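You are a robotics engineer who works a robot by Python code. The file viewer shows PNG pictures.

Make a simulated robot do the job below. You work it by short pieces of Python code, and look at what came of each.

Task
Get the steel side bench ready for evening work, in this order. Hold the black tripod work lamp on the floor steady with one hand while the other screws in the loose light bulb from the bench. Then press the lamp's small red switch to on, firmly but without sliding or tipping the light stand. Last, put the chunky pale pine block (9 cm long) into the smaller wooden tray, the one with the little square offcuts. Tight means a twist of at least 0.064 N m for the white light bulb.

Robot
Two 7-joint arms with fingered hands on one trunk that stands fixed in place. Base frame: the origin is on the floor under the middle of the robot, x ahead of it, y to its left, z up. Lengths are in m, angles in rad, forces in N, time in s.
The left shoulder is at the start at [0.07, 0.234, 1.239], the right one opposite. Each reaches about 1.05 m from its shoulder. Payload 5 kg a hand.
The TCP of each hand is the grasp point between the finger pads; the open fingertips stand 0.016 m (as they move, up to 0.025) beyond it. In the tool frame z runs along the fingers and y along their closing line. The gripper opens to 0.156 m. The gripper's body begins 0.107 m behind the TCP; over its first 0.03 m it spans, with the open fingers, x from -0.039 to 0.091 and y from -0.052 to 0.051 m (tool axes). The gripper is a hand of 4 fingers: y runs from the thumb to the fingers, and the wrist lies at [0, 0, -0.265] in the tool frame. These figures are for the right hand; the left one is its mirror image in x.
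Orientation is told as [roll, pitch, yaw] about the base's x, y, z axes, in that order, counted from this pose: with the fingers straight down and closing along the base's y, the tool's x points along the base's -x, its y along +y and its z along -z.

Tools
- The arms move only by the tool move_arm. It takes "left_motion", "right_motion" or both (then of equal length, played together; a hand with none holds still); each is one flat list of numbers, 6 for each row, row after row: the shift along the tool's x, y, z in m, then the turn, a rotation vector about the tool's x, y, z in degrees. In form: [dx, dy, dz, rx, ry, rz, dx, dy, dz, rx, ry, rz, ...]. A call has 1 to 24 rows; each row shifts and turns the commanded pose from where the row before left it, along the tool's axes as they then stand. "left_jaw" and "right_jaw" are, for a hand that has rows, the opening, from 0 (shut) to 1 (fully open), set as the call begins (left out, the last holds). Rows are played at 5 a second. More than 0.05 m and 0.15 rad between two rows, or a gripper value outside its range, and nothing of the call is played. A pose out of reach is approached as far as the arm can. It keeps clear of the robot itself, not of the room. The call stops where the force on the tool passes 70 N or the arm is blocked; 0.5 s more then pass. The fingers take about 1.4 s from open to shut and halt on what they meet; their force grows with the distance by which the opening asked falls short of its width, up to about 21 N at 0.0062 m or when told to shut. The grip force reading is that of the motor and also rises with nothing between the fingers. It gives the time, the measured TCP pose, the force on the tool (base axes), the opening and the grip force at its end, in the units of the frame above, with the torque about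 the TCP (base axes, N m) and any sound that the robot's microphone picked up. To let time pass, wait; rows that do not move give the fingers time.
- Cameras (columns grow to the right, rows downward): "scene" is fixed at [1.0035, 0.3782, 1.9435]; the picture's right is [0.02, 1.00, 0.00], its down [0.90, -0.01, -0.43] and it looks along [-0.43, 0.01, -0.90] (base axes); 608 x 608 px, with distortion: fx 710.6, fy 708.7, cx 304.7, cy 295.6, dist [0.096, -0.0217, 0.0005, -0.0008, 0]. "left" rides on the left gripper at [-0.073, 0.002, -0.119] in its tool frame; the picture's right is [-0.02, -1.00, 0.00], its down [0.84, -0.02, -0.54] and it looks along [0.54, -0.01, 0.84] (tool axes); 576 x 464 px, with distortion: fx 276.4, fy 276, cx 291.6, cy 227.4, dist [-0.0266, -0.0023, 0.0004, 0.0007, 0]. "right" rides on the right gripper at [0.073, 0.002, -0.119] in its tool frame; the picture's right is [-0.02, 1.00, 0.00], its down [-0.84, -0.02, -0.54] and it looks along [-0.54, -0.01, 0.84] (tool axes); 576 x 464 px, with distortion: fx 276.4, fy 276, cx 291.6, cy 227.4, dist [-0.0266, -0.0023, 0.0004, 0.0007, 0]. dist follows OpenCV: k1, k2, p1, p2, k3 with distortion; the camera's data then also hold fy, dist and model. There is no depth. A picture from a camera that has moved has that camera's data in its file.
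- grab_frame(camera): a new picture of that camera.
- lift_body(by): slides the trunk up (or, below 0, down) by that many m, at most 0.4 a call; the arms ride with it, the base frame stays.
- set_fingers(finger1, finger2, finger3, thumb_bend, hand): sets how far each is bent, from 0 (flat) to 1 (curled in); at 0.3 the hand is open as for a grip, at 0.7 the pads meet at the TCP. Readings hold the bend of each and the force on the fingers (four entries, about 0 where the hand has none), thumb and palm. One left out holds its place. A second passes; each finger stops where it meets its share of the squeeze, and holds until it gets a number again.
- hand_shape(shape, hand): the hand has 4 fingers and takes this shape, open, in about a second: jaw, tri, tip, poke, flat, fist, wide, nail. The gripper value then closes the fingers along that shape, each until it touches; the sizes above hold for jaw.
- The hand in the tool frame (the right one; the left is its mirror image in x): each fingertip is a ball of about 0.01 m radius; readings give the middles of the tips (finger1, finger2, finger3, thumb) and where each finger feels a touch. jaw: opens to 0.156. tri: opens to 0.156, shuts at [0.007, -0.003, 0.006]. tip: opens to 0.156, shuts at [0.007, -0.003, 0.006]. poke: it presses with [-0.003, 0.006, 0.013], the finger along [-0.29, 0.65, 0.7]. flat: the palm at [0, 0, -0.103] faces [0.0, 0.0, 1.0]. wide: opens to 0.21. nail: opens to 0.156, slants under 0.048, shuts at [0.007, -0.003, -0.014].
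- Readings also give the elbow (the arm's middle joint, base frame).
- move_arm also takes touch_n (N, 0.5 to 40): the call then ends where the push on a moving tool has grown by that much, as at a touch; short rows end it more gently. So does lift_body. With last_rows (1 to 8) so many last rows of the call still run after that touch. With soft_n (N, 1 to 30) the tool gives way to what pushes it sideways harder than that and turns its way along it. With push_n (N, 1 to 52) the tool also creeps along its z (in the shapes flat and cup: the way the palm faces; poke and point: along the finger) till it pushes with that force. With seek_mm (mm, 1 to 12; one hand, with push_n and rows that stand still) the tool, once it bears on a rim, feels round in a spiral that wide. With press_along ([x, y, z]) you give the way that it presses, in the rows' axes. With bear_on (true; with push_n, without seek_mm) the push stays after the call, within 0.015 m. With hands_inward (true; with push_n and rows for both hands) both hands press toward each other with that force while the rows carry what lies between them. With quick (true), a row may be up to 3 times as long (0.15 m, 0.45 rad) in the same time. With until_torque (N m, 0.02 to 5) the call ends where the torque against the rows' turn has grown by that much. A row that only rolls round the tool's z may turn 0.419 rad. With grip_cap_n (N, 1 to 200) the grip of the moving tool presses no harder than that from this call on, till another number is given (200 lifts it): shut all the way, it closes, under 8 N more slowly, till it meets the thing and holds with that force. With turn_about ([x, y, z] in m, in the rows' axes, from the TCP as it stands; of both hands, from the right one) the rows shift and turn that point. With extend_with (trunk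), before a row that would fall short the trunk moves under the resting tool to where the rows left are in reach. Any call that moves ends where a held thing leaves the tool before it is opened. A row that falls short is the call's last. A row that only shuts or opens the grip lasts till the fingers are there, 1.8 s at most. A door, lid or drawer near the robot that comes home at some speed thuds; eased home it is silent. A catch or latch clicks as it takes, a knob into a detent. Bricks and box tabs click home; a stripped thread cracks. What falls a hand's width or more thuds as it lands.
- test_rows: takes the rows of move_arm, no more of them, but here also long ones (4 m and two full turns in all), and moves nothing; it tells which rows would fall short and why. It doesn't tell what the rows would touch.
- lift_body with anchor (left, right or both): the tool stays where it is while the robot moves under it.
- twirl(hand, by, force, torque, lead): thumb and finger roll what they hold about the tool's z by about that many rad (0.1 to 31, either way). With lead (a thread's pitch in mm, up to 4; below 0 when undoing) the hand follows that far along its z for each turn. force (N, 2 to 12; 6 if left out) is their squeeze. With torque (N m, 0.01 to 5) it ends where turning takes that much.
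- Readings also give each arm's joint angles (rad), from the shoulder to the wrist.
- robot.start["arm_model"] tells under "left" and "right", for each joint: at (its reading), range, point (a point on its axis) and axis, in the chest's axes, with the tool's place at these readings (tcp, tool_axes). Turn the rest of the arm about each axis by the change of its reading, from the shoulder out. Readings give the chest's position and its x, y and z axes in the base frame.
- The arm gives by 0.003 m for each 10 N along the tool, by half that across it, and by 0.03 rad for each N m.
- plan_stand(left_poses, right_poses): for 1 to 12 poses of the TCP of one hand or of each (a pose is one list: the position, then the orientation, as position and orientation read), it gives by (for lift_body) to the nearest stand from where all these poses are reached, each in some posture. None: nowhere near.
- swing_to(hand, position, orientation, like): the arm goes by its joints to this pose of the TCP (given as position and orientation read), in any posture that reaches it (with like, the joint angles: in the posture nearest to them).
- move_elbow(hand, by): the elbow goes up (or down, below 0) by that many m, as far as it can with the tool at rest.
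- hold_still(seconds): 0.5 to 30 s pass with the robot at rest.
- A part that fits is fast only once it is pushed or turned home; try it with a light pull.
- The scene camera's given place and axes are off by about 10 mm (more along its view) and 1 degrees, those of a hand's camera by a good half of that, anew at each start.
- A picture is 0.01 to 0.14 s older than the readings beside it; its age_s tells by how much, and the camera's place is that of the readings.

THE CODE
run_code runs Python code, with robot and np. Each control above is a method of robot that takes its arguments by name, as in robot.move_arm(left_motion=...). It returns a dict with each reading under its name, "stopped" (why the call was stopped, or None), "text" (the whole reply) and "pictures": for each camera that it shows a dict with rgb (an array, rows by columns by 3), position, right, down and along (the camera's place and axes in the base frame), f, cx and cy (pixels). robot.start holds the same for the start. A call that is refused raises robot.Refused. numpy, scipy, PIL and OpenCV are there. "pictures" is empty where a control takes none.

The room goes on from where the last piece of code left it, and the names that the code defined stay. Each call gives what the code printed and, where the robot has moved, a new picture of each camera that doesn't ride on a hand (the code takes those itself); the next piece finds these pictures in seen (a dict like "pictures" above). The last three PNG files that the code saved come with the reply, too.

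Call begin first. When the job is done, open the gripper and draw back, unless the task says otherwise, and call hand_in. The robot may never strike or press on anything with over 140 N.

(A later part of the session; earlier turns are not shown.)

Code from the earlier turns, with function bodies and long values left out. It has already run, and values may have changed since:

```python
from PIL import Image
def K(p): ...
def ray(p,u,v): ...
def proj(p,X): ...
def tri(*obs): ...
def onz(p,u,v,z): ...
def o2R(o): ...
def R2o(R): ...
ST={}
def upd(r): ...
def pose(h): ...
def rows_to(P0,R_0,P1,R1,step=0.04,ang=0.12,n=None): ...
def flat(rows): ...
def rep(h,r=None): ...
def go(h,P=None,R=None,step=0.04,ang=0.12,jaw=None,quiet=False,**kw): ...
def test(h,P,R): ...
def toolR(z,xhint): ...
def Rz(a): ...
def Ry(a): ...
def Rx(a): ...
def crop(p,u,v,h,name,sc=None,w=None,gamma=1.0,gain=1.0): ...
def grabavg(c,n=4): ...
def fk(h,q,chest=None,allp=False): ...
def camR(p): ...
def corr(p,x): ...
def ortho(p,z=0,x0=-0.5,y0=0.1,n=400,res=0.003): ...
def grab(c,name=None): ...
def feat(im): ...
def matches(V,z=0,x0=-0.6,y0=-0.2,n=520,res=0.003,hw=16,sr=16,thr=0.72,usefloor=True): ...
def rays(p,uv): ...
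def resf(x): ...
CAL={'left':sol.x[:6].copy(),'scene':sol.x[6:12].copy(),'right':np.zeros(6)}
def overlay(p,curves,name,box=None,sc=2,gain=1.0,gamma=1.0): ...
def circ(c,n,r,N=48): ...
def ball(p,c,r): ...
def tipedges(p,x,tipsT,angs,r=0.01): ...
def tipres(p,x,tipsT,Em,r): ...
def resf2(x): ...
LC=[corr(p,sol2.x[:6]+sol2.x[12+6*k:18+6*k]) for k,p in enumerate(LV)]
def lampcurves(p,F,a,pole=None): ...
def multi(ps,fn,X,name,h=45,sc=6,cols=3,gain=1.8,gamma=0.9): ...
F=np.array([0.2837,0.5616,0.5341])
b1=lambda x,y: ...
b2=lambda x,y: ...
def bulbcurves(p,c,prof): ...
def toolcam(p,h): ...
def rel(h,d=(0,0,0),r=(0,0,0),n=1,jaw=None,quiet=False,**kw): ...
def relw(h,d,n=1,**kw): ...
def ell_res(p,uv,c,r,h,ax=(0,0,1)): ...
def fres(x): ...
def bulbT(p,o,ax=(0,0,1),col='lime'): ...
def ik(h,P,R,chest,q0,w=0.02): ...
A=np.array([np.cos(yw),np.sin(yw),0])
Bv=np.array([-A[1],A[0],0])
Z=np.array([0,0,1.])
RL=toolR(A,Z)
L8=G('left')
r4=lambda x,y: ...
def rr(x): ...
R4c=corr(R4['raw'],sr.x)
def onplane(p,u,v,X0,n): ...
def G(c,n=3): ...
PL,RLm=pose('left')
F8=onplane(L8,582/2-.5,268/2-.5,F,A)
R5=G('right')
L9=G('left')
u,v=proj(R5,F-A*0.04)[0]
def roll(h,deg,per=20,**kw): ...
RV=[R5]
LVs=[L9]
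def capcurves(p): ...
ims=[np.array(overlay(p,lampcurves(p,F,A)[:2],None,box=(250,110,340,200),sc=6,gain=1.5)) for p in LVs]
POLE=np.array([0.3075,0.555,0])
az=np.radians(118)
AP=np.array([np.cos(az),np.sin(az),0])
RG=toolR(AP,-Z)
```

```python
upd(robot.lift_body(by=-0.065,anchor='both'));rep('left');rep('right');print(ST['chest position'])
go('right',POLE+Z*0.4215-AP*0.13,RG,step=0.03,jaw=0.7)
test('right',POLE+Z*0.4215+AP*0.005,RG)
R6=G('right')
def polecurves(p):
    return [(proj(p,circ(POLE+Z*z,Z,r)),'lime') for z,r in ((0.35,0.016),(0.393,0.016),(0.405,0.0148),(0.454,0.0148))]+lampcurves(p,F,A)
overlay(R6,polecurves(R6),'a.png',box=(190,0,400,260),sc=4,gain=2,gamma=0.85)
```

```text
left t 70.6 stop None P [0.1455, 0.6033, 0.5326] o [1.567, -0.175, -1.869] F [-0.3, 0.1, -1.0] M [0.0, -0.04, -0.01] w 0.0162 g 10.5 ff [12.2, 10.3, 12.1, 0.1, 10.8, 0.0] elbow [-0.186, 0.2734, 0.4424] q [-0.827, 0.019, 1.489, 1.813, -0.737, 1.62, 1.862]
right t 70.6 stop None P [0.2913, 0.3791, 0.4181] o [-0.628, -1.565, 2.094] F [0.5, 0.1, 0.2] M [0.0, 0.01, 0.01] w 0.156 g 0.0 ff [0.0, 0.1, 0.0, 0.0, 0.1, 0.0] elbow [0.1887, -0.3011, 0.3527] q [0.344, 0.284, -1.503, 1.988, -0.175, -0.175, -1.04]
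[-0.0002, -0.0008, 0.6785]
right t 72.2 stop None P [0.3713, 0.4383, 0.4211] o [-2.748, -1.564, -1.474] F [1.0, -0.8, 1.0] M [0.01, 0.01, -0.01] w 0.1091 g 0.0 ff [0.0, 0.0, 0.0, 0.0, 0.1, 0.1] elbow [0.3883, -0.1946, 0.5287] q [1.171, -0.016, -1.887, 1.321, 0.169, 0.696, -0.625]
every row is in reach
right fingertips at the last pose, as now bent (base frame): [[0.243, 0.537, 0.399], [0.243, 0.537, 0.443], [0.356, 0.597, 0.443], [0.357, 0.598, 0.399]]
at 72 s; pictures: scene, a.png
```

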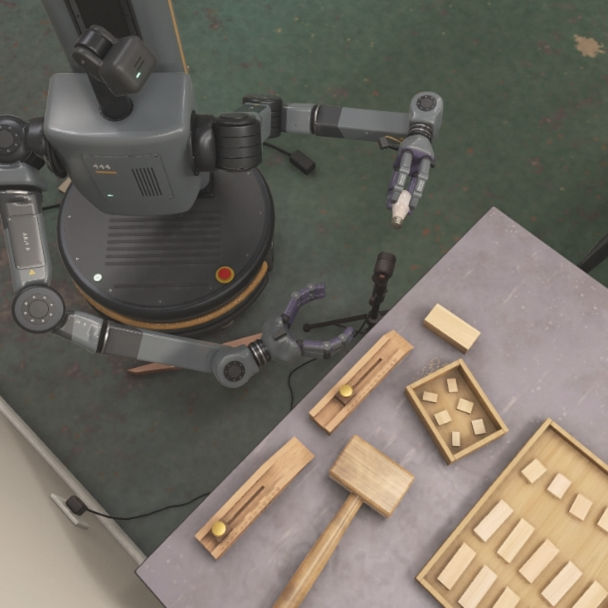

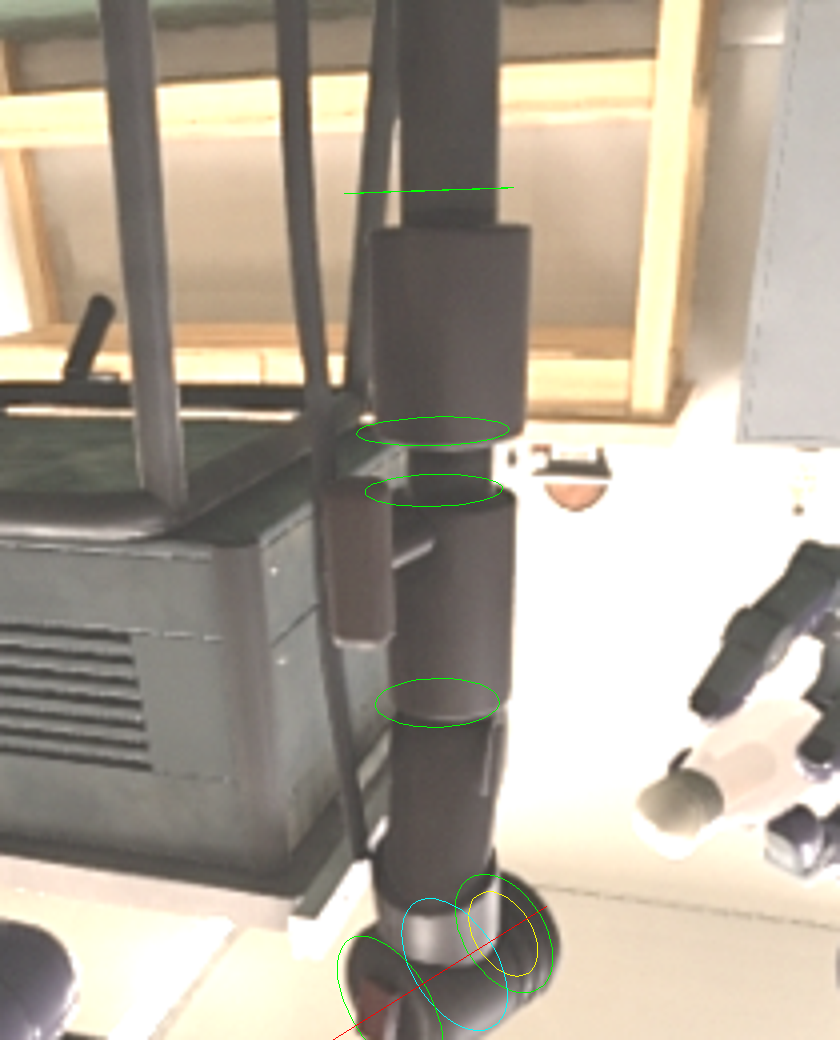

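```python
X,e=tri((R4c,*r4(387,527)),(R6,190+451/4-.5,703/4-.5));print(X,e)
X2,e=tri((R4c,*r4(386,158)),(R6,190+449/4-.5,435/4-.5));print(X2,e)
PR=np.array([*(X[:2]+X2[:2])/2,0])
go('right',PR+Z*0.4215-AP*0.06,RG,step=0.02,touch_n=3)
R7=G('right');T=toolcam(R7,'right')
Pr,Rr=pose('right');pt=Rr.T@(PR+Z*0.4215-Pr);print(pt)
def poleT(p,pt):
    return [(proj(p,circ(np.array([0.4215-z,pt[1],pt[2]]),[1,0,0],r)),'lime') for z,r in ((0.357,0.0155),(0.393,0.0155),(0.405,0.0145),(0.454,0.0145))]+[(ball(p,t,0.01),'cyan') for t in ST['right_fingertips']]
overlay(T,poleT(T,pt),'a.png',box=(110,0,490,330),sc=3,gain=2,gamma=0.85)
```

```text
[0.3064 0.5502 0.4529] [0.0, 0.0]
[0.3061 0.5503 0.3931] [0.0003, 0.0003]
right t 75.5 stop None P [0.3338, 0.4979, 0.4218] o [0.284, -1.569, 1.773] F [-0.4, -0.7, -0.3] M [0.0, 0.0, -0.04] w 0.1091 g 0.1 ff [0.1, 0.1, 0.0, 0.0, 0.1, 0.0] elbow [0.3755, -0.1456, 0.5202] q [1.131, -0.162, -1.883, 1.234, 0.168, 0.623, -0.618]
[ 0.0002 -0.0001  0.0592]
at 76 s; pictures: scene, a.png
```

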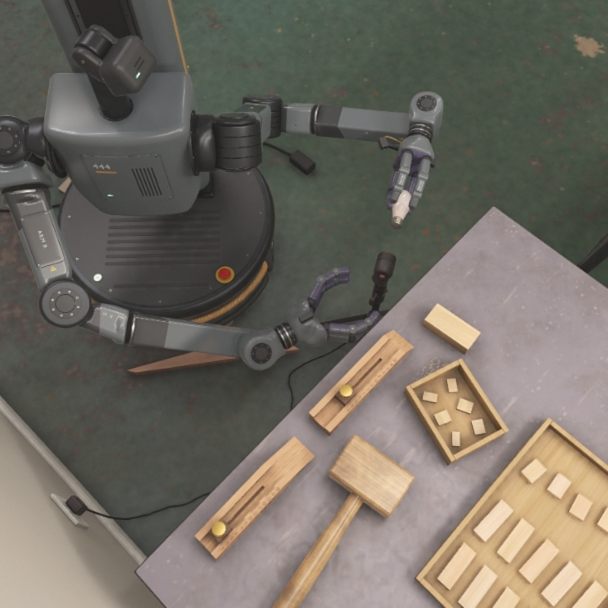

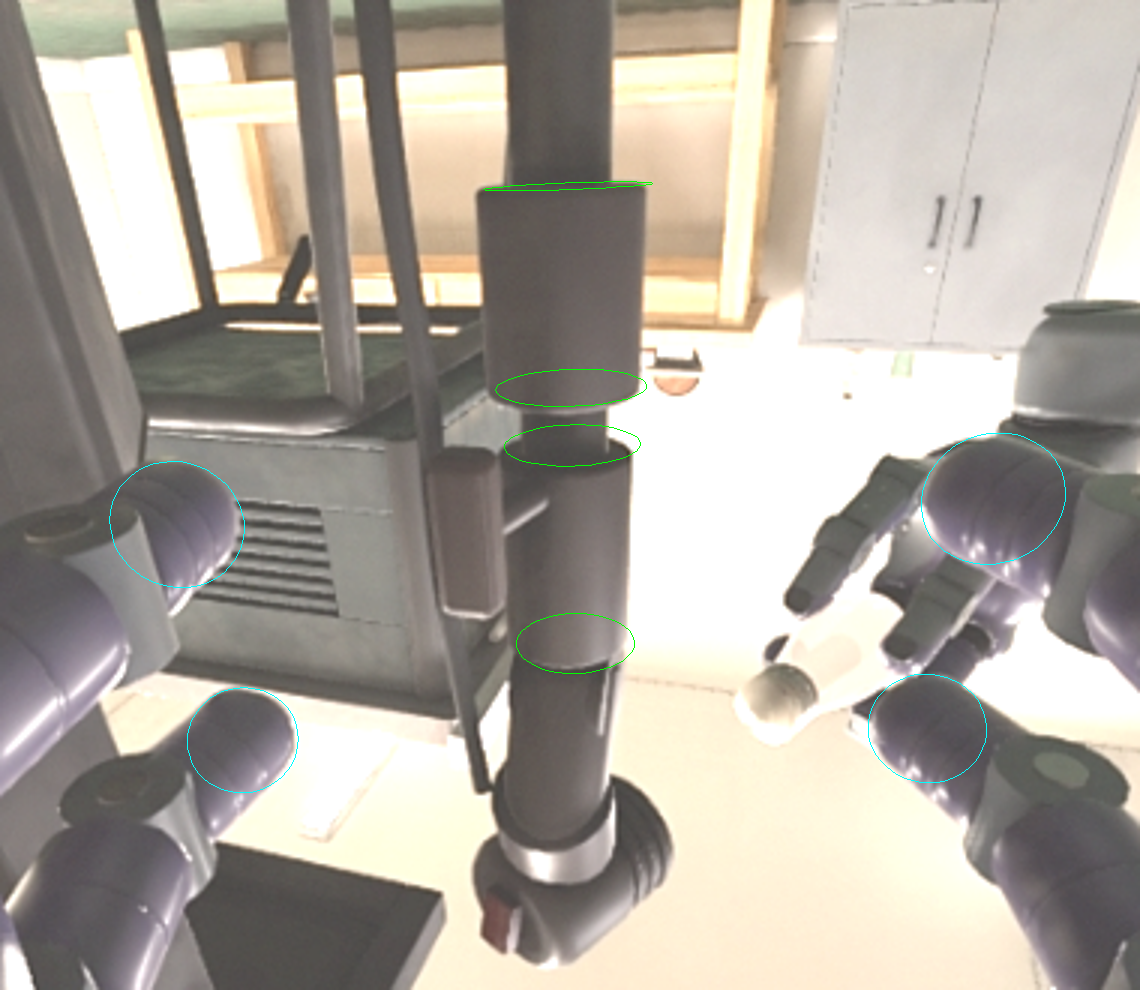

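```python
rel('right',[0,-0.0015,0.053],n=4,touch_n=3)
R8=G('right');T=toolcam(R8,'right')
overlay(T,poleT(T,[0,0,0.006]),'a.png',box=(110,0,490,380),sc=3,gain=2,gamma=0.85)
L10=G('left');Pr,Rr=pose('right')
overlay(L10,polecurves(L10)[:6]+[(ball(L10,Pr+Rr@np.array(t),0.01),'cyan') for t in ST['right_fingertips']],'b.png',box=(0,0,400,260),sc=3,gain=1.6,gamma=0.85)
```

```text
right t 78.1 stop None P [0.3065, 0.5471, 0.4206] o [0.408, -1.567, 1.651] F [0.3, -1.1, -0.4] M [0.01, 0.01, 0.02] w 0.1091 g 0.1 ff [0.1, 0.0, 0.1, 0.1, 0.0, 0.0] elbow [0.3538, -0.0984, 0.5166] q [1.094, -0.3, -1.892, 1.107, 0.176, 0.609, -0.618]
at 78 s; pictures: scene, a.png, b.png
```

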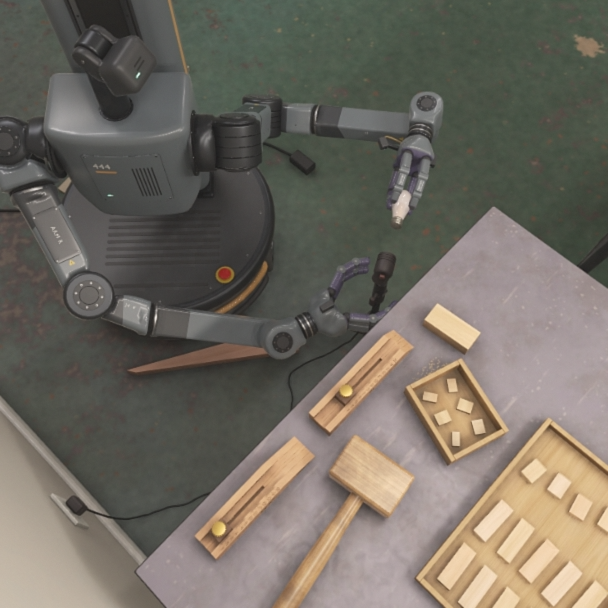

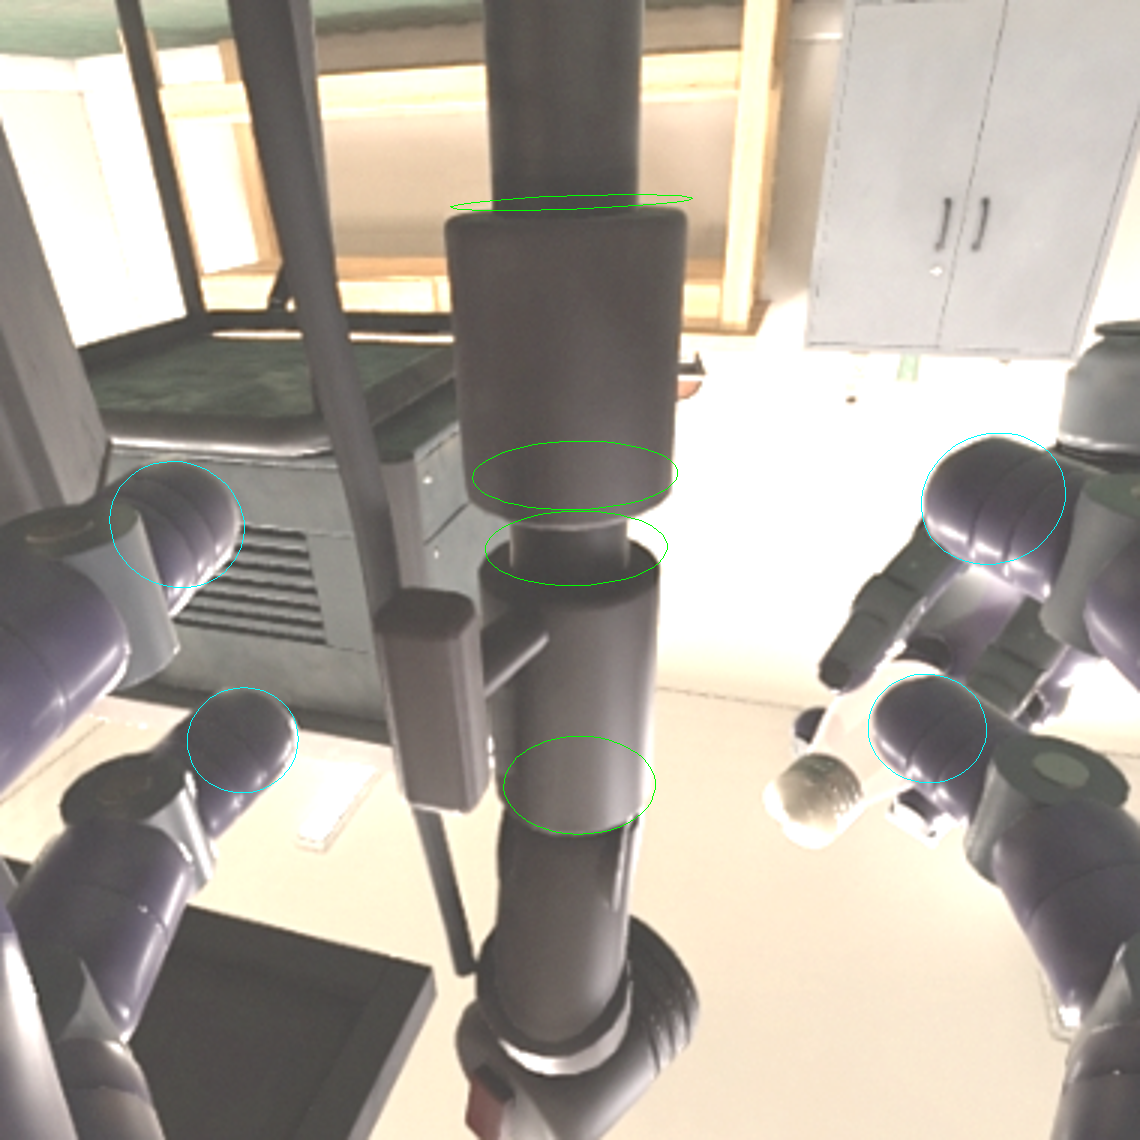

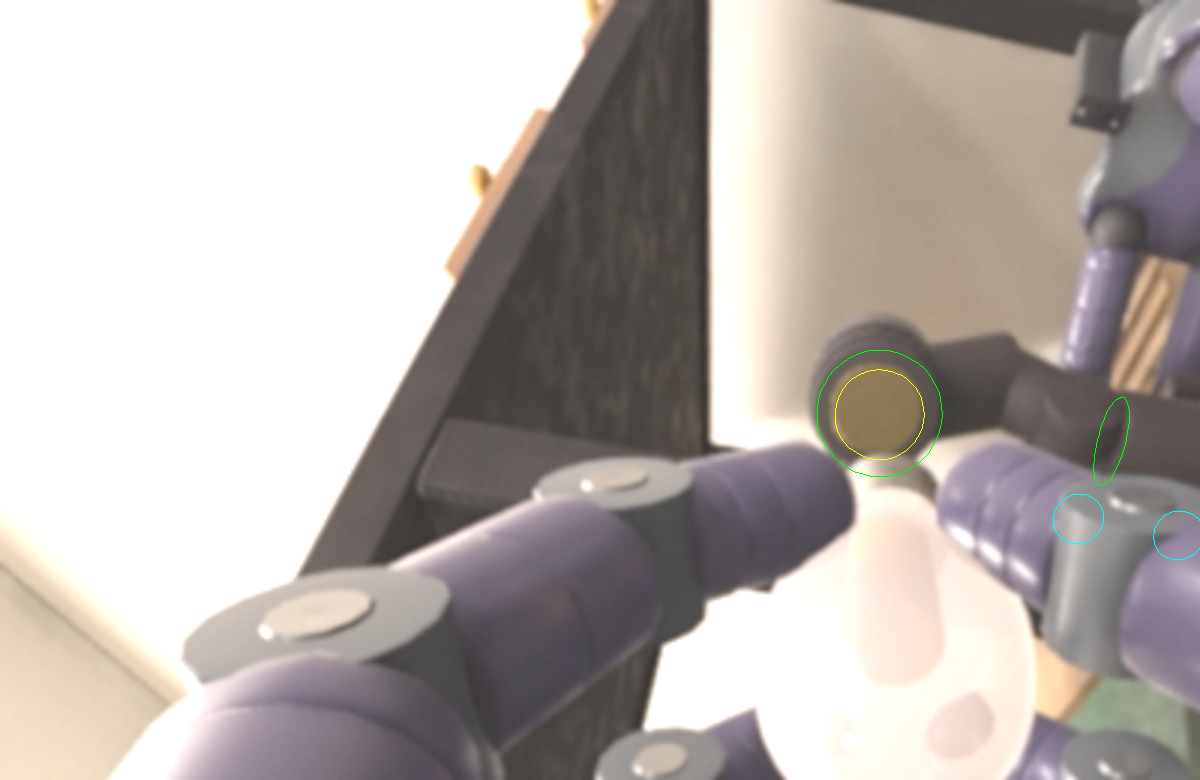

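```python
rel('right',[0,-0.001,0],jaw=0.3,n=4,grip_cap_n=5)
R9=G('right');T=toolcam(R9,'right')
overlay(T,poleT(T,[0,0,0.006]),'a.png',box=(150,60,450,380),sc=3,gain=2,gamma=0.85)
rel('right',jaw=0.0,n=5,grip_cap_n=5)
print(ST['text'])
R10=G('right');T=toolcam(R10,'right')
overlay(T,poleT(T,[0,0,0.006]),'b.png',box=(150,60,450,380),sc=3,gain=2,gamma=0.85)
L11=G('left')
Image.fromarray(np.hstack([np.array(overlay(p,lampcurves(p,F,A)[:2],None,box=(250,95,340,185),sc=6,gain=1.5)) for p in (L10,L11)])).save('c.png')
```

```text
right t 80.6 stop None P [0.3104, 0.5466, 0.4201] o [0.208, -1.567, 1.853] F [0.0, 0.1, -0.8] M [-0.02, 0.0, -0.01] w 0.0466 g 0.0 ff [0.0, 0.1, 0.0, 0.1, 0.1, 0.1] elbow [0.3554, -0.0999, 0.5192] q [1.094, -0.304, -1.894, 1.1, 0.176, 0.613, -0.616]
right t 82.5 stop None P [0.3103, 0.5468, 0.4201] o [0.801, -1.569, 1.261] F [0.8, 1.4, -0.8] M [-0.02, 0.06, 0.11] w 0.0231 g 4.8 ff [4.3, 4.4, 4.2, 0.0, 4.9, 0.0] elbow [0.354, -0.1005, 0.5175] q [1.096, -0.307, -1.895, 1.094, 0.178, 0.62, -0.614]
time_s: 82.5
left_position: [0.1455, 0.6035, 0.5324]
left_orientation: [1.567, -0.175, -1.869]
left_ft_force: [-1.1, -0.2, 0.4]
left_mean force: [0.11, 0.01, -0.19]
left_moment: [-0.01, 0.01, 0.01]
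left_grip_width: 0.0163
left_grasp_force: 10.1
left_shape: jaw
left_bend: [0.67, 0.67, 0.68, 0.66]
left_finger forces: [12.1, 10.3, 11.9, 0.0, 11.0, 0.0]
left_fingertips: [[-0.022, 0.0163, 0.0045], [0.022, 0.016, 0.0048], [0.0217, -0.0147, 0.0062], [-0.0224, -0.0145, 0.0054]]
left_touch: [[-0.0167, 0.0121, 0.0036], [0.0159, 0.0119, 0.0049], [0.0173, -0.0114, 0.0039], [-0.0165, -0.011, 0.0039]]
left_joint angles: [-0.827, 0.021, 1.491, 1.815, -0.735, 1.62, 1.868]
left_elbow: [-0.1873, 0.2733, 0.4379]
right_position: [0.3103, 0.5468, 0.4201]
right_orientation: [0.801, -1.569, 1.261]
right_ft_force: [0.8, 1.4, -0.8]
right_mean force: [0.37, 0.66, 0.2]
right_moment: [-0.02, 0.06, 0.11]
right_grip_width: 0.0231
right_grasp_force: 4.8
right_shape: jaw
right_bend: [0.64, 0.64, 0.63, 0.65]
right_finger forces: [4.3, 4.4, 4.2, 0.0, 4.9, 0.0]
right_fingertips: [[0.0213, 0.0218, 0.0061], [-0.0223, 0.0219, 0.0058], [-0.0221, -0.0229, 0.0056], [0.0222, -0.0196, 0.0059]]
right_touch: [[0.025, 0.0144, 0.0064], [-0.0214, 0.0142, 0.0069], [-0.0223, -0.014, 0.0057], [0.0226, -0.0229, -0.0213]]
right_joint angles: [1.096, -0.307, -1.895, 1.094, 0.178, 0.62, -0.614]
right_elbow: [0.354, -0.1005, 0.5175]
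right joints allow a turn about the tool's z of: [4.014, -1.745]
trunk travel left (down, up): [-0.062, 0.878]
chest position: [0.0009, 0.0001, 0.6755]
chest axes: [[1.0, 0.0, -0.0001], [0.0, 1.0, -0.0004], [0.0001, 0.0004, 1.0]]
at 83 s; pictures: scene, a.png, b.png, c.png
```

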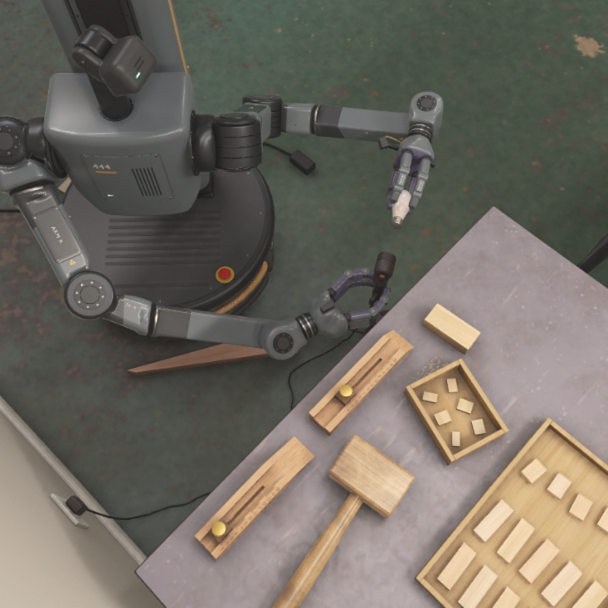

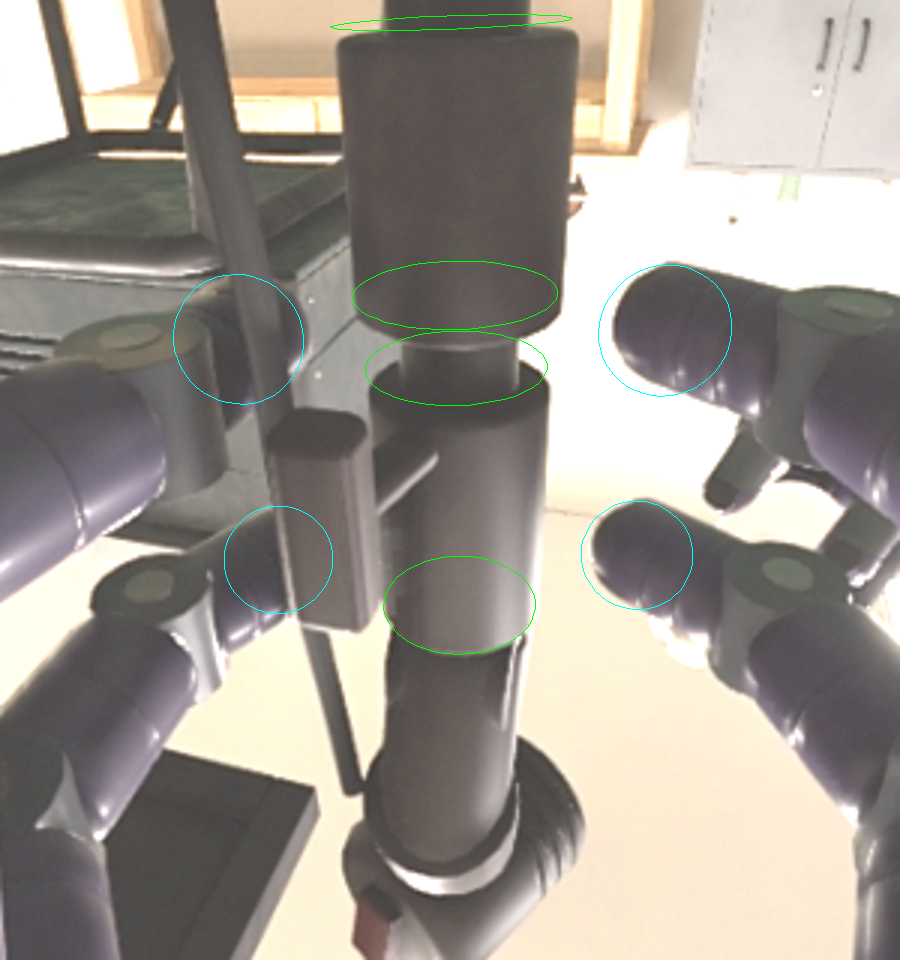

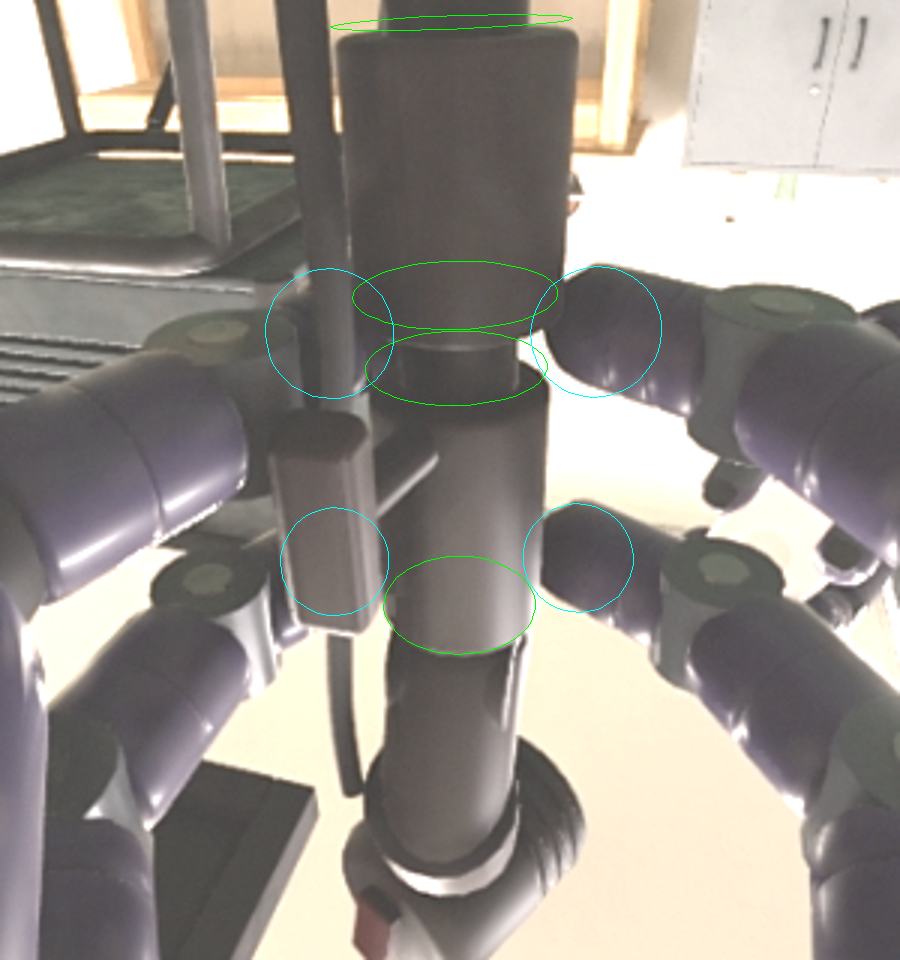

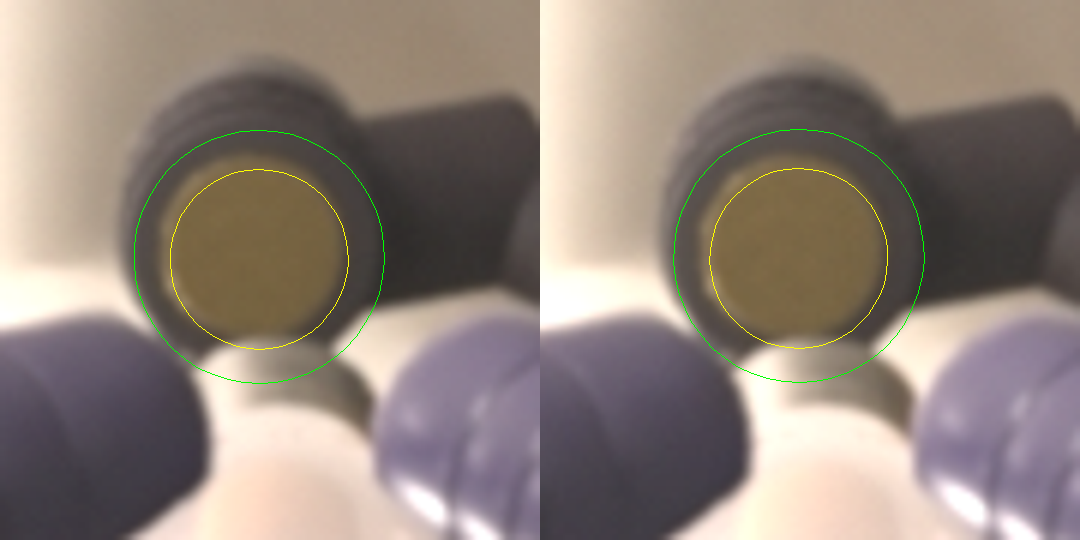

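```python
for d in (8,12,16):
    az2=np.radians(118+d);AP2=np.array([np.cos(az2),np.sin(az2),0])
    Pr,Rr=pose('right');c0=Pr+Rr[:,2]*0.006
    print(d);test('right',c0-AP2*0.006,toolR(AP2,-Z))
    print(ik('right',c0-AP2*0.006,toolR(AP2,-Z),None,np.array(ST['right_joint angles'])))
crop(R10,255,200,50,'a.png',gain=2,gamma=0.8)
```

```text
8
right hand would fall short: row 1 (row 1: the arm would meet the robot's body; short by 0.0 m and 0.052 rad; the last pose is in reach with the trunk moved by -0.05 m; with extend_with the robot looks for a place from which the rows are in reach)
right fingertips at the last pose, as now bent (base frame): [[0.289, 0.539, 0.399], [0.289, 0.539, 0.443], [0.325, 0.566, 0.443], [0.322, 0.563, 0.399]]
(array([ 1.0497, -0.4014, -1.8462,  0.8522, -0.0315,  0.8691, -0.4581]), np.float64(0.018453064022341627), array([ 0.3361, -0.0673,  0.5129]), array([0.4654, 0.3313, 0.4206]))
12
right hand would fall short: row 1 (row 1: the arm would meet the robot's body; short by 0.001 m and 0.122 rad; no clear posture reaches the last pose from here; it does with the tool turned by [0.0, 0.0, -0.262] rad about the base axes; with extend_with the robot looks for a place from which the rows are in reach)
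right fingertips at the last pose, as now bent (base frame): [[0.29, 0.538, 0.399], [0.29, 0.538, 0.443], [0.325, 0.567, 0.443], [0.321, 0.564, 0.399]]
(array([ 1.0549, -0.4014, -1.8368,  0.8352, -0.0701,  0.9265, -0.4292]), np.float64(0.14263273661431725), array([ 0.3371, -0.0672,  0.5145]), array([0.4721, 0.3296, 0.424 ]))
16
right hand would fall short: row 1, 2 (row 1: the arm would meet the robot's body; short by 0.0 m and 0.052 rad; no clear posture reaches the last pose from here; it does with the tool turned by [0.0, 0.0, -0.262] rad about the base axes; with extend_with the robot looks for a place from which the rows are in reach)
right fingertips at the last pose, as now bent (base frame): [[0.291, 0.537, 0.399], [0.291, 0.537, 0.443], [0.323, 0.568, 0.443], [0.321, 0.565, 0.399]]
(array([ 1.066 , -0.4014, -1.8367,  0.8237, -0.0894,  0.9789, -0.4108]), np.float64(0.26976071257686546), array([ 0.3388, -0.0672,  0.5175]), array([0.478 , 0.3282, 0.4275]))
a.png origin 205 150 scale 9
at 83 s; pictures: scene, a.png
```

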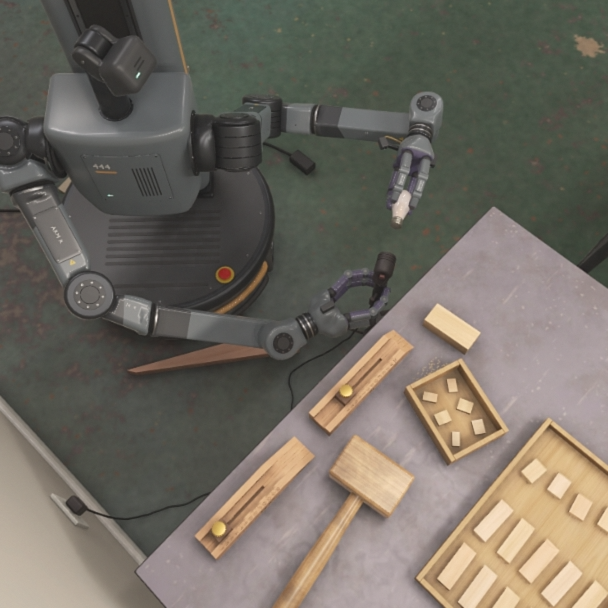

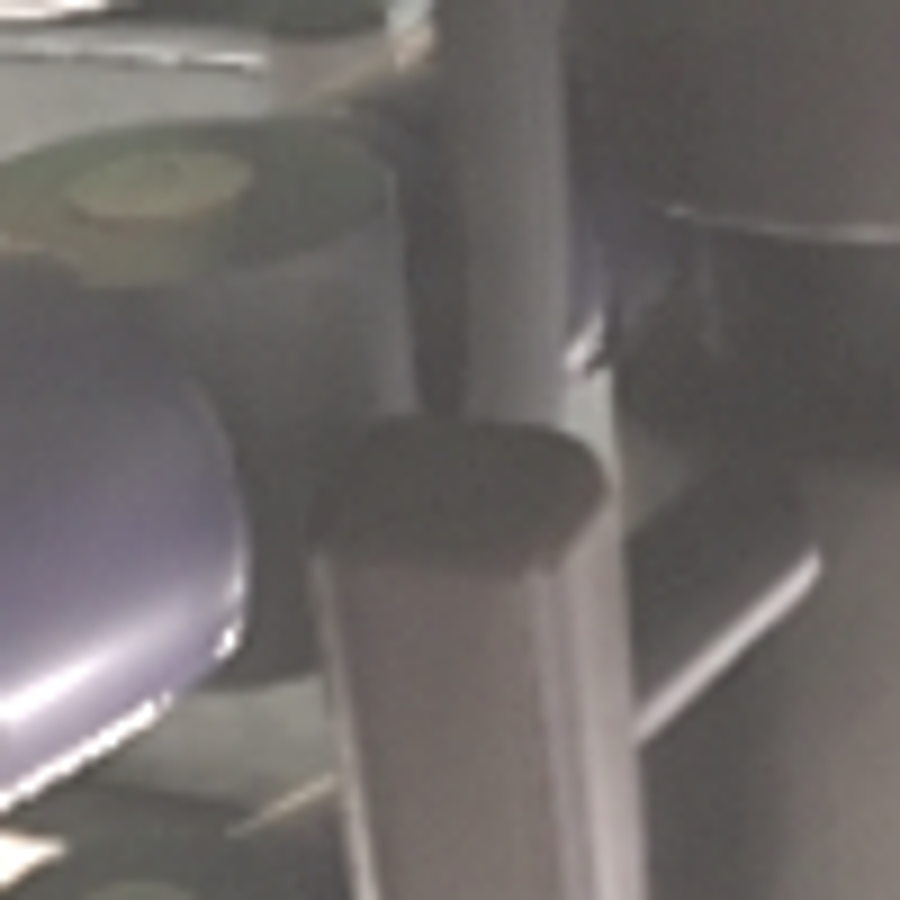

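```python
def show(*keys):
    for ln in ST['text'].split('\n'):
        if any(k in ln for k in keys): print('   ',ln)
rel('right',jaw=0.27,n=4)
rel('right',[0,-0.0005,0.0035],r=(-1.5,0,0),n=2)
rel('right',jaw=0.0,n=5,grip_cap_n=5)
show('right_touch','right_fingertips','right_mean')
R11=G('right');T=toolcam(R11,'right')
overlay(T,poleT(T,[0,0,0.0025]),'b.png',box=(150,60,450,380),sc=3,gain=2,gamma=0.85)
print(pose('right')[1])
```

```text
right t 84.4 stop None P [0.3094, 0.5466, 0.42] o [0.248, -1.569, 1.81] F [-0.2, -0.2, -0.2] M [0.01, -0.02, 0.01] w 0.0417 g 0.0 ff [0.0, 0.0, 0.1, 0.1, 0.0, 0.0] elbow [0.3545, -0.1008, 0.5174] q [1.094, -0.305, -1.894, 1.096, 0.176, 0.614, -0.616]
right t 85.3 stop None P [0.3091, 0.5492, 0.4202] o [0.381, -1.57, 1.701] F [0.0, -0.5, -0.2] M [0.0, -0.01, -0.02] w 0.0417 g 0.0 ff [0.0, 0.1, 0.1, 0.0, 0.0, 0.0] elbow [0.3538, -0.0901, 0.5242] q [1.119, -0.332, -1.925, 1.063, 0.22, 0.654, -0.623]
right t 87.6 stop None P [0.3087, 0.5492, 0.4204] o [1.001, -1.568, 1.083] F [-2.2, 0.5, 1.1] M [-0.06, 0.11, 0.03] w 0.0222 g 4.2 ff [5.1, 4.8, 6.1, 0.0, 3.6, 0.0] elbow [0.3538, -0.0901, 0.5242] q [1.119, -0.332, -1.925, 1.063, 0.222, 0.654, -0.621]
    right_mean force: [-1.04, -0.13, 0.34]
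    right_fingertips: [[0.0218, 0.0226, 0.0065], [-0.0225, 0.0217, 0.006], [-0.0226, -0.0218, 0.0068], [0.0219, -0.0176, 0.0052]]
    right_touch: [[0.0246, 0.0154, 0.0062], [-0.0228, 0.015, 0.0052], [-0.0223, -0.0148, 0.0061], [0.0231, -0.0135, 0.0034]]
[[-0.0013 -0.8712 -0.491 ]
 [-0.0025 -0.491   0.8712]
 [-1.      0.0024 -0.0015]]
at 88 s; pictures: scene, b.png
```

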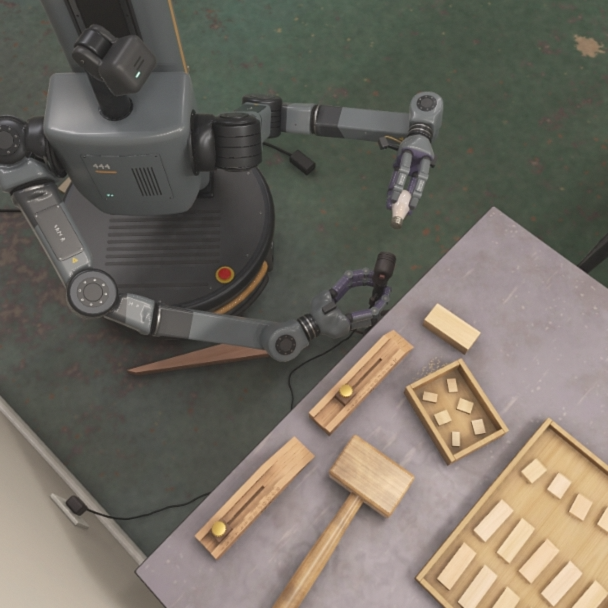

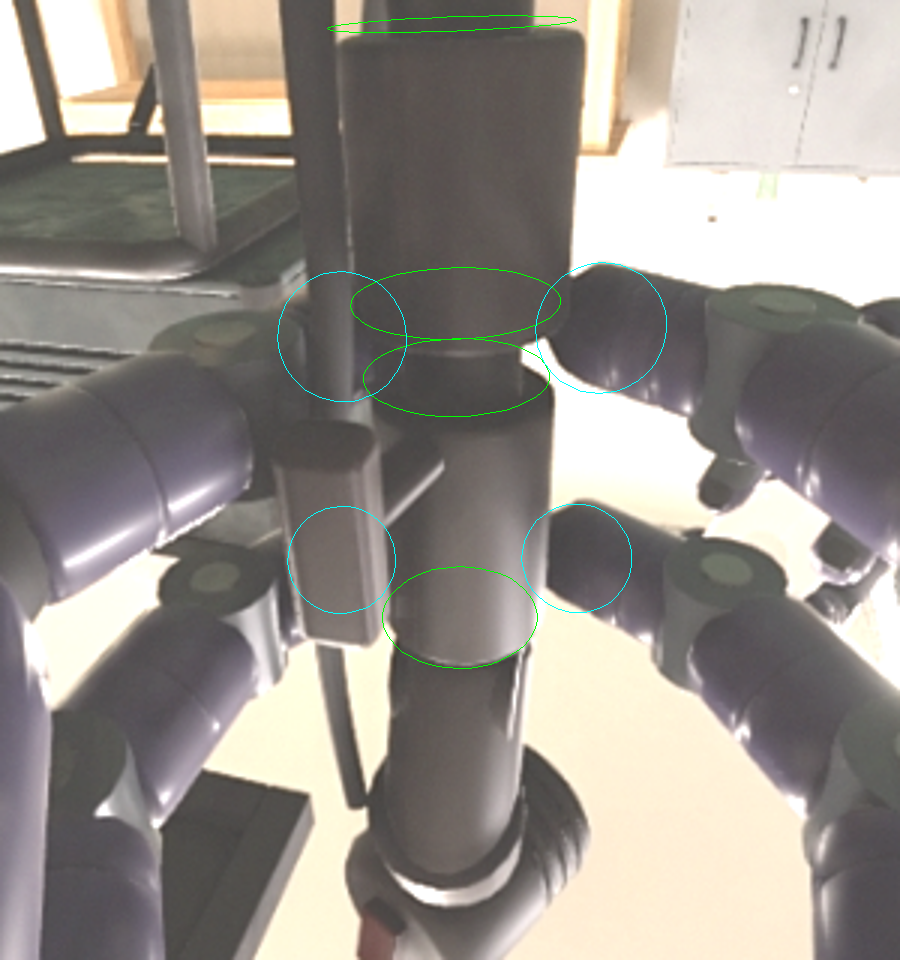

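```python
rel('right',[0,0.0005,0],jaw=0.0,n=3,grip_cap_n=15)
upd(robot.hold_still(seconds=1.5));rep('right');show('right_touch','right_fingertips','mean')
PL,RLm=pose('left')
Rt=toolR(A,RLm[:,0])
go('left',F-A*0.085+Z*0.001,Rt,step=0.015,touch_n=3)
V=[G('left')];VR=[G('right')]
roll('left',90);V.append(G('left'));VR.append(G('right'))
roll('left',90);V.append(G('left'));VR.append(G('right'))
def axc(p,d=0.085):
    T=toolcam(p,'left');return [(proj(T,circ([0,0,d],[0,0,1],0.0135)),'yellow'),(proj(T,circ([0,0,d],[0,0,1],0.019)),'lime'),(proj(T,circ([0,0,0.061],[0,0,1],0.013)),'red'),(proj(T,circ([0,0,d+0.021],[0,0,1],0.0205)),'cyan')]
Image.fromarray(np.hstack([np.array(overlay(p,axc(p),None,box=(255,115,340,200),sc=6,gain=1.5)) for p in V])).save('c.png')
overlay(VR[-1],[],'b.png',box=(230,230,460,420),sc=4,gain=1.3)
```

```text
right t 88.7 stop None P [0.3078, 0.5495, 0.4197] o [1.336, -1.566, 0.743] F [-0.7, 1.6, 1.2] M [-0.03, 0.17, 0.0] w 0.0226 g 14.8 ff [12.9, 13.7, 15.8, 0.1, 15.3, 0.0] elbow [0.3538, -0.0901, 0.5242] q [1.117, -0.332, -1.923, 1.065, 0.222, 0.653, -0.621]
right t 90.2 stop None P [0.3077, 0.5495, 0.4197] o [1.347, -1.566, 0.736] F [-1.0, 2.2, 0.3] M [0.0, 0.15, 0.04] w 0.0226 g 15.2 ff [13.0, 13.7, 15.8, 0.0, 15.3, 0.0] elbow [0.3538, -0.0901, 0.5242] q [1.117, -0.332, -1.923, 1.065, 0.222, 0.651, -0.621]
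    left_mean force: [-0.11, 0.04, -0.46]
    right_mean force: [-0.99, 2.16, 1.18]
    right_fingertips: [[0.0215, 0.0212, 0.0066], [-0.0228, 0.0212, 0.0059], [-0.0218, -0.0213, 0.0067], [0.0217, -0.0168, 0.0048]]
    right_touch: [[0.0257, 0.0161, 0.0055], [-0.0225, 0.0152, 0.0052], [-0.0221, -0.0146, 0.0061], [0.0226, -0.0123, 0.0036]]
left t 93.1 stop None P [0.2029, 0.5874, 0.5372] o [1.567, -0.175, -1.869] F [0.1, 0.1, -0.2] M [-0.01, 0.01, 0.0] w 0.0163 g 10.2 ff [12.2, 10.5, 11.9, 0.0, 11.0, 0.0] elbow [-0.1776, 0.2748, 0.4289] q [-0.798, 0.024, 1.421, 1.92, -0.784, 1.499, 1.902]
left t 94.6 stop None P [0.201, 0.5857, 0.5374] o [1.571, 1.399, -1.866] F [-0.4, 0.5, 0.3] M [-0.03, 0.01, -0.02] w 0.0161 g 10.2 ff [12.6, 10.7, 12.3, 0.0, 11.1, 0.0] elbow [-0.0875, 0.277, 0.3644] q [-0.459, 0.03, 1.599, 1.897, -1.033, 1.717, 0.508]
left t 96.1 stop None P [0.2032, 0.5868, 0.5358] o [-1.575, 0.173, 1.268] F [0.2, -0.7, -0.5] M [0.01, 0.01, -0.01] w 0.0155 g 10.2 ff [12.5, 11.0, 11.9, 0.0, 11.2, 0.1] elbow [-0.0774, 0.2803, 0.3582] q [-0.429, 0.037, 1.611, 1.888, -1.051, 1.742, -1.052]
at 96 s; pictures: scene, c.png, b.png
```

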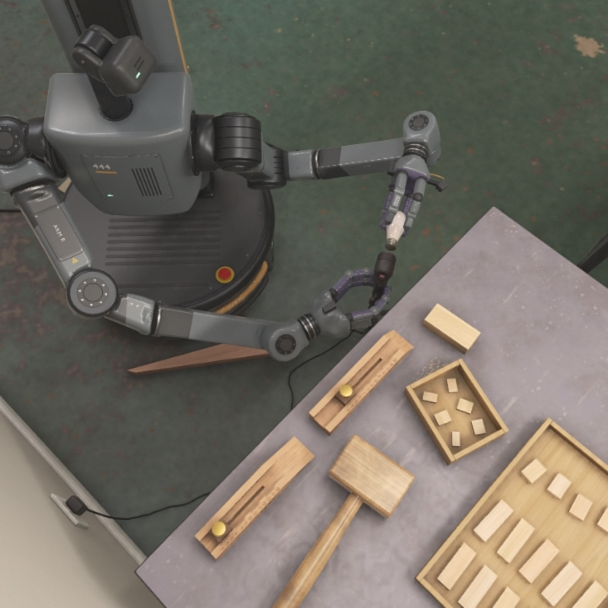

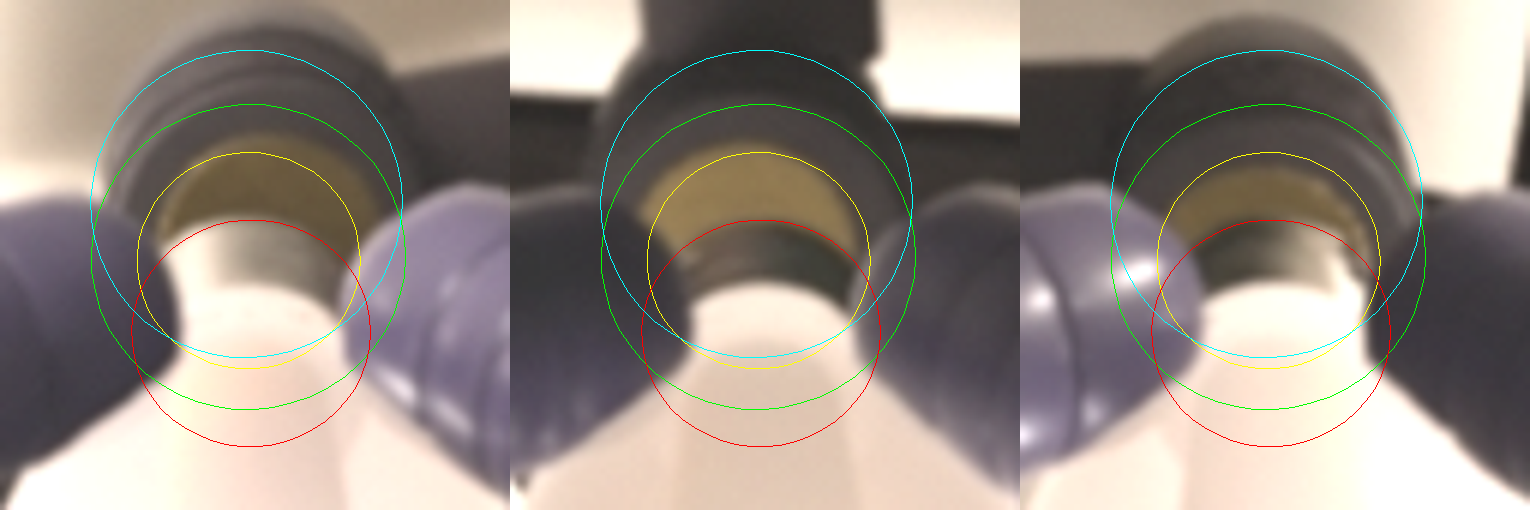

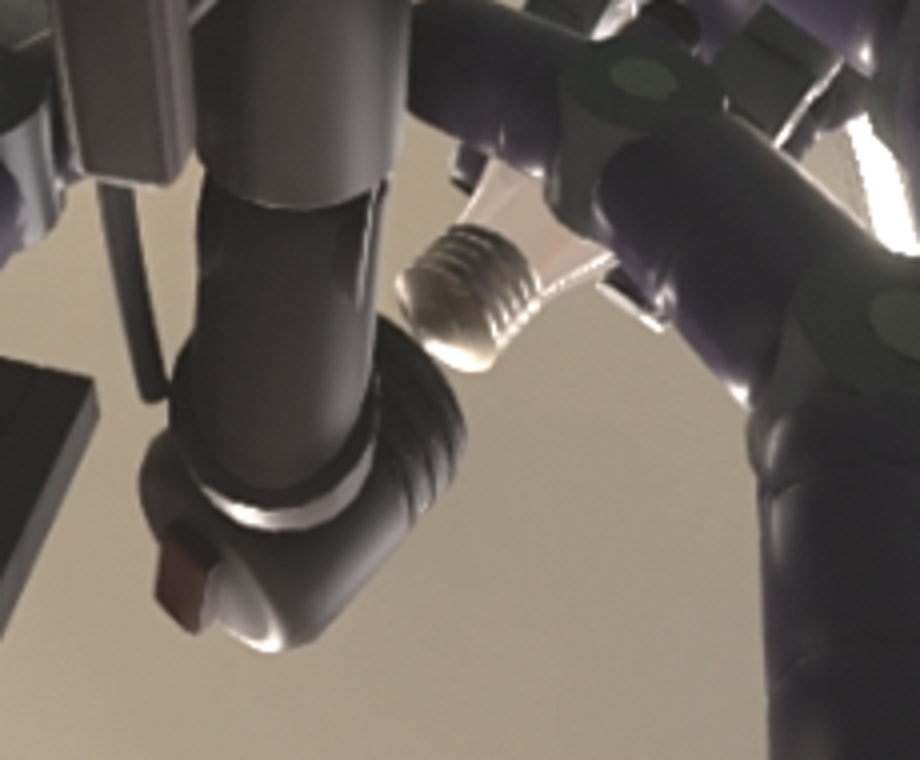

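```python
rel('right',[0,0,0.0006],n=1,quiet=True)
relw('left',-0.0017*Bv-0.0017*Z)
roll('left',-225)
V=[G('left')]
show('joints allow')
upd(robot.hold_still(seconds=1.0));show('mean')
r=rel('left',[0,0,0.012],n=6,touch_n=2);show('mean','force')
V.append(G('left'));VR=G('right')
Image.fromarray(np.hstack([np.array(overlay(p,axc(p,d),None,box=(255,115,340,200),sc=6,gain=1.5)) for p,d in zip(V,(0.085,0.073))])).save('c.png')
overlay(VR,[],'b.png',box=(230,230,460,420),sc=4,gain=1.3)
```

```text
left t 97.5 stop None P [0.2026, 0.5856, 0.5334] o [-1.572, 0.17, 1.272] F [-0.4, -0.2, -0.1] M [0.02, -0.03, 0.01] w 0.0156 g 9.8 ff [12.4, 11.1, 11.8, 0.1, 11.2, 0.1] elbow [-0.0772, 0.2753, 0.3559] q [-0.428, 0.03, 1.611, 1.894, -1.052, 1.745, -1.061]
left t 100.4 stop None P [0.2031, 0.5856, 0.5336] o [1.565, -0.955, -1.866] F [0.6, -0.4, -1.5] M [0.01, -0.04, 0.03] w 0.0153 g 9.7 ff [12.4, 11.5, 12.6, 0.0, 11.3, 0.0] elbow [-0.2123, 0.2737, 0.4679] q [-0.956, 0.023, 1.335, 1.943, -0.654, 1.415, 2.571]
    left_mean force: [0.05, -0.17, -0.58]
    right_mean force: [1.94, 1.02, 1.56]
left t 103.1 stop None P [0.2134, 0.5804, 0.5329] o [1.574, -0.961, -1.869] F [-0.2, 0.3, -0.4] M [-0.03, 0.03, -0.01] w 0.0161 g 6.5 ff [9.9, 9.4, 9.7, 0.0, 9.2, 0.0] elbow [-0.2084, 0.2723, 0.4616] q [-0.939, 0.019, 1.325, 1.963, -0.674, 1.395, 2.585]
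    left_ft_force: [-0.2, 0.3, -0.4]
    left_grasp_force: 6.5
    left_finger forces: [9.9, 9.4, 9.7, 0.0, 9.2, 0.0]
    right_ft_force: [2.2, 1.0, 2.2]
    right_grasp_force: 15.1
    right_finger forces: [12.9, 13.4, 16.7, 0.0, 16.9, 0.0]
at 103 s; pictures: scene, c.png, b.png
```

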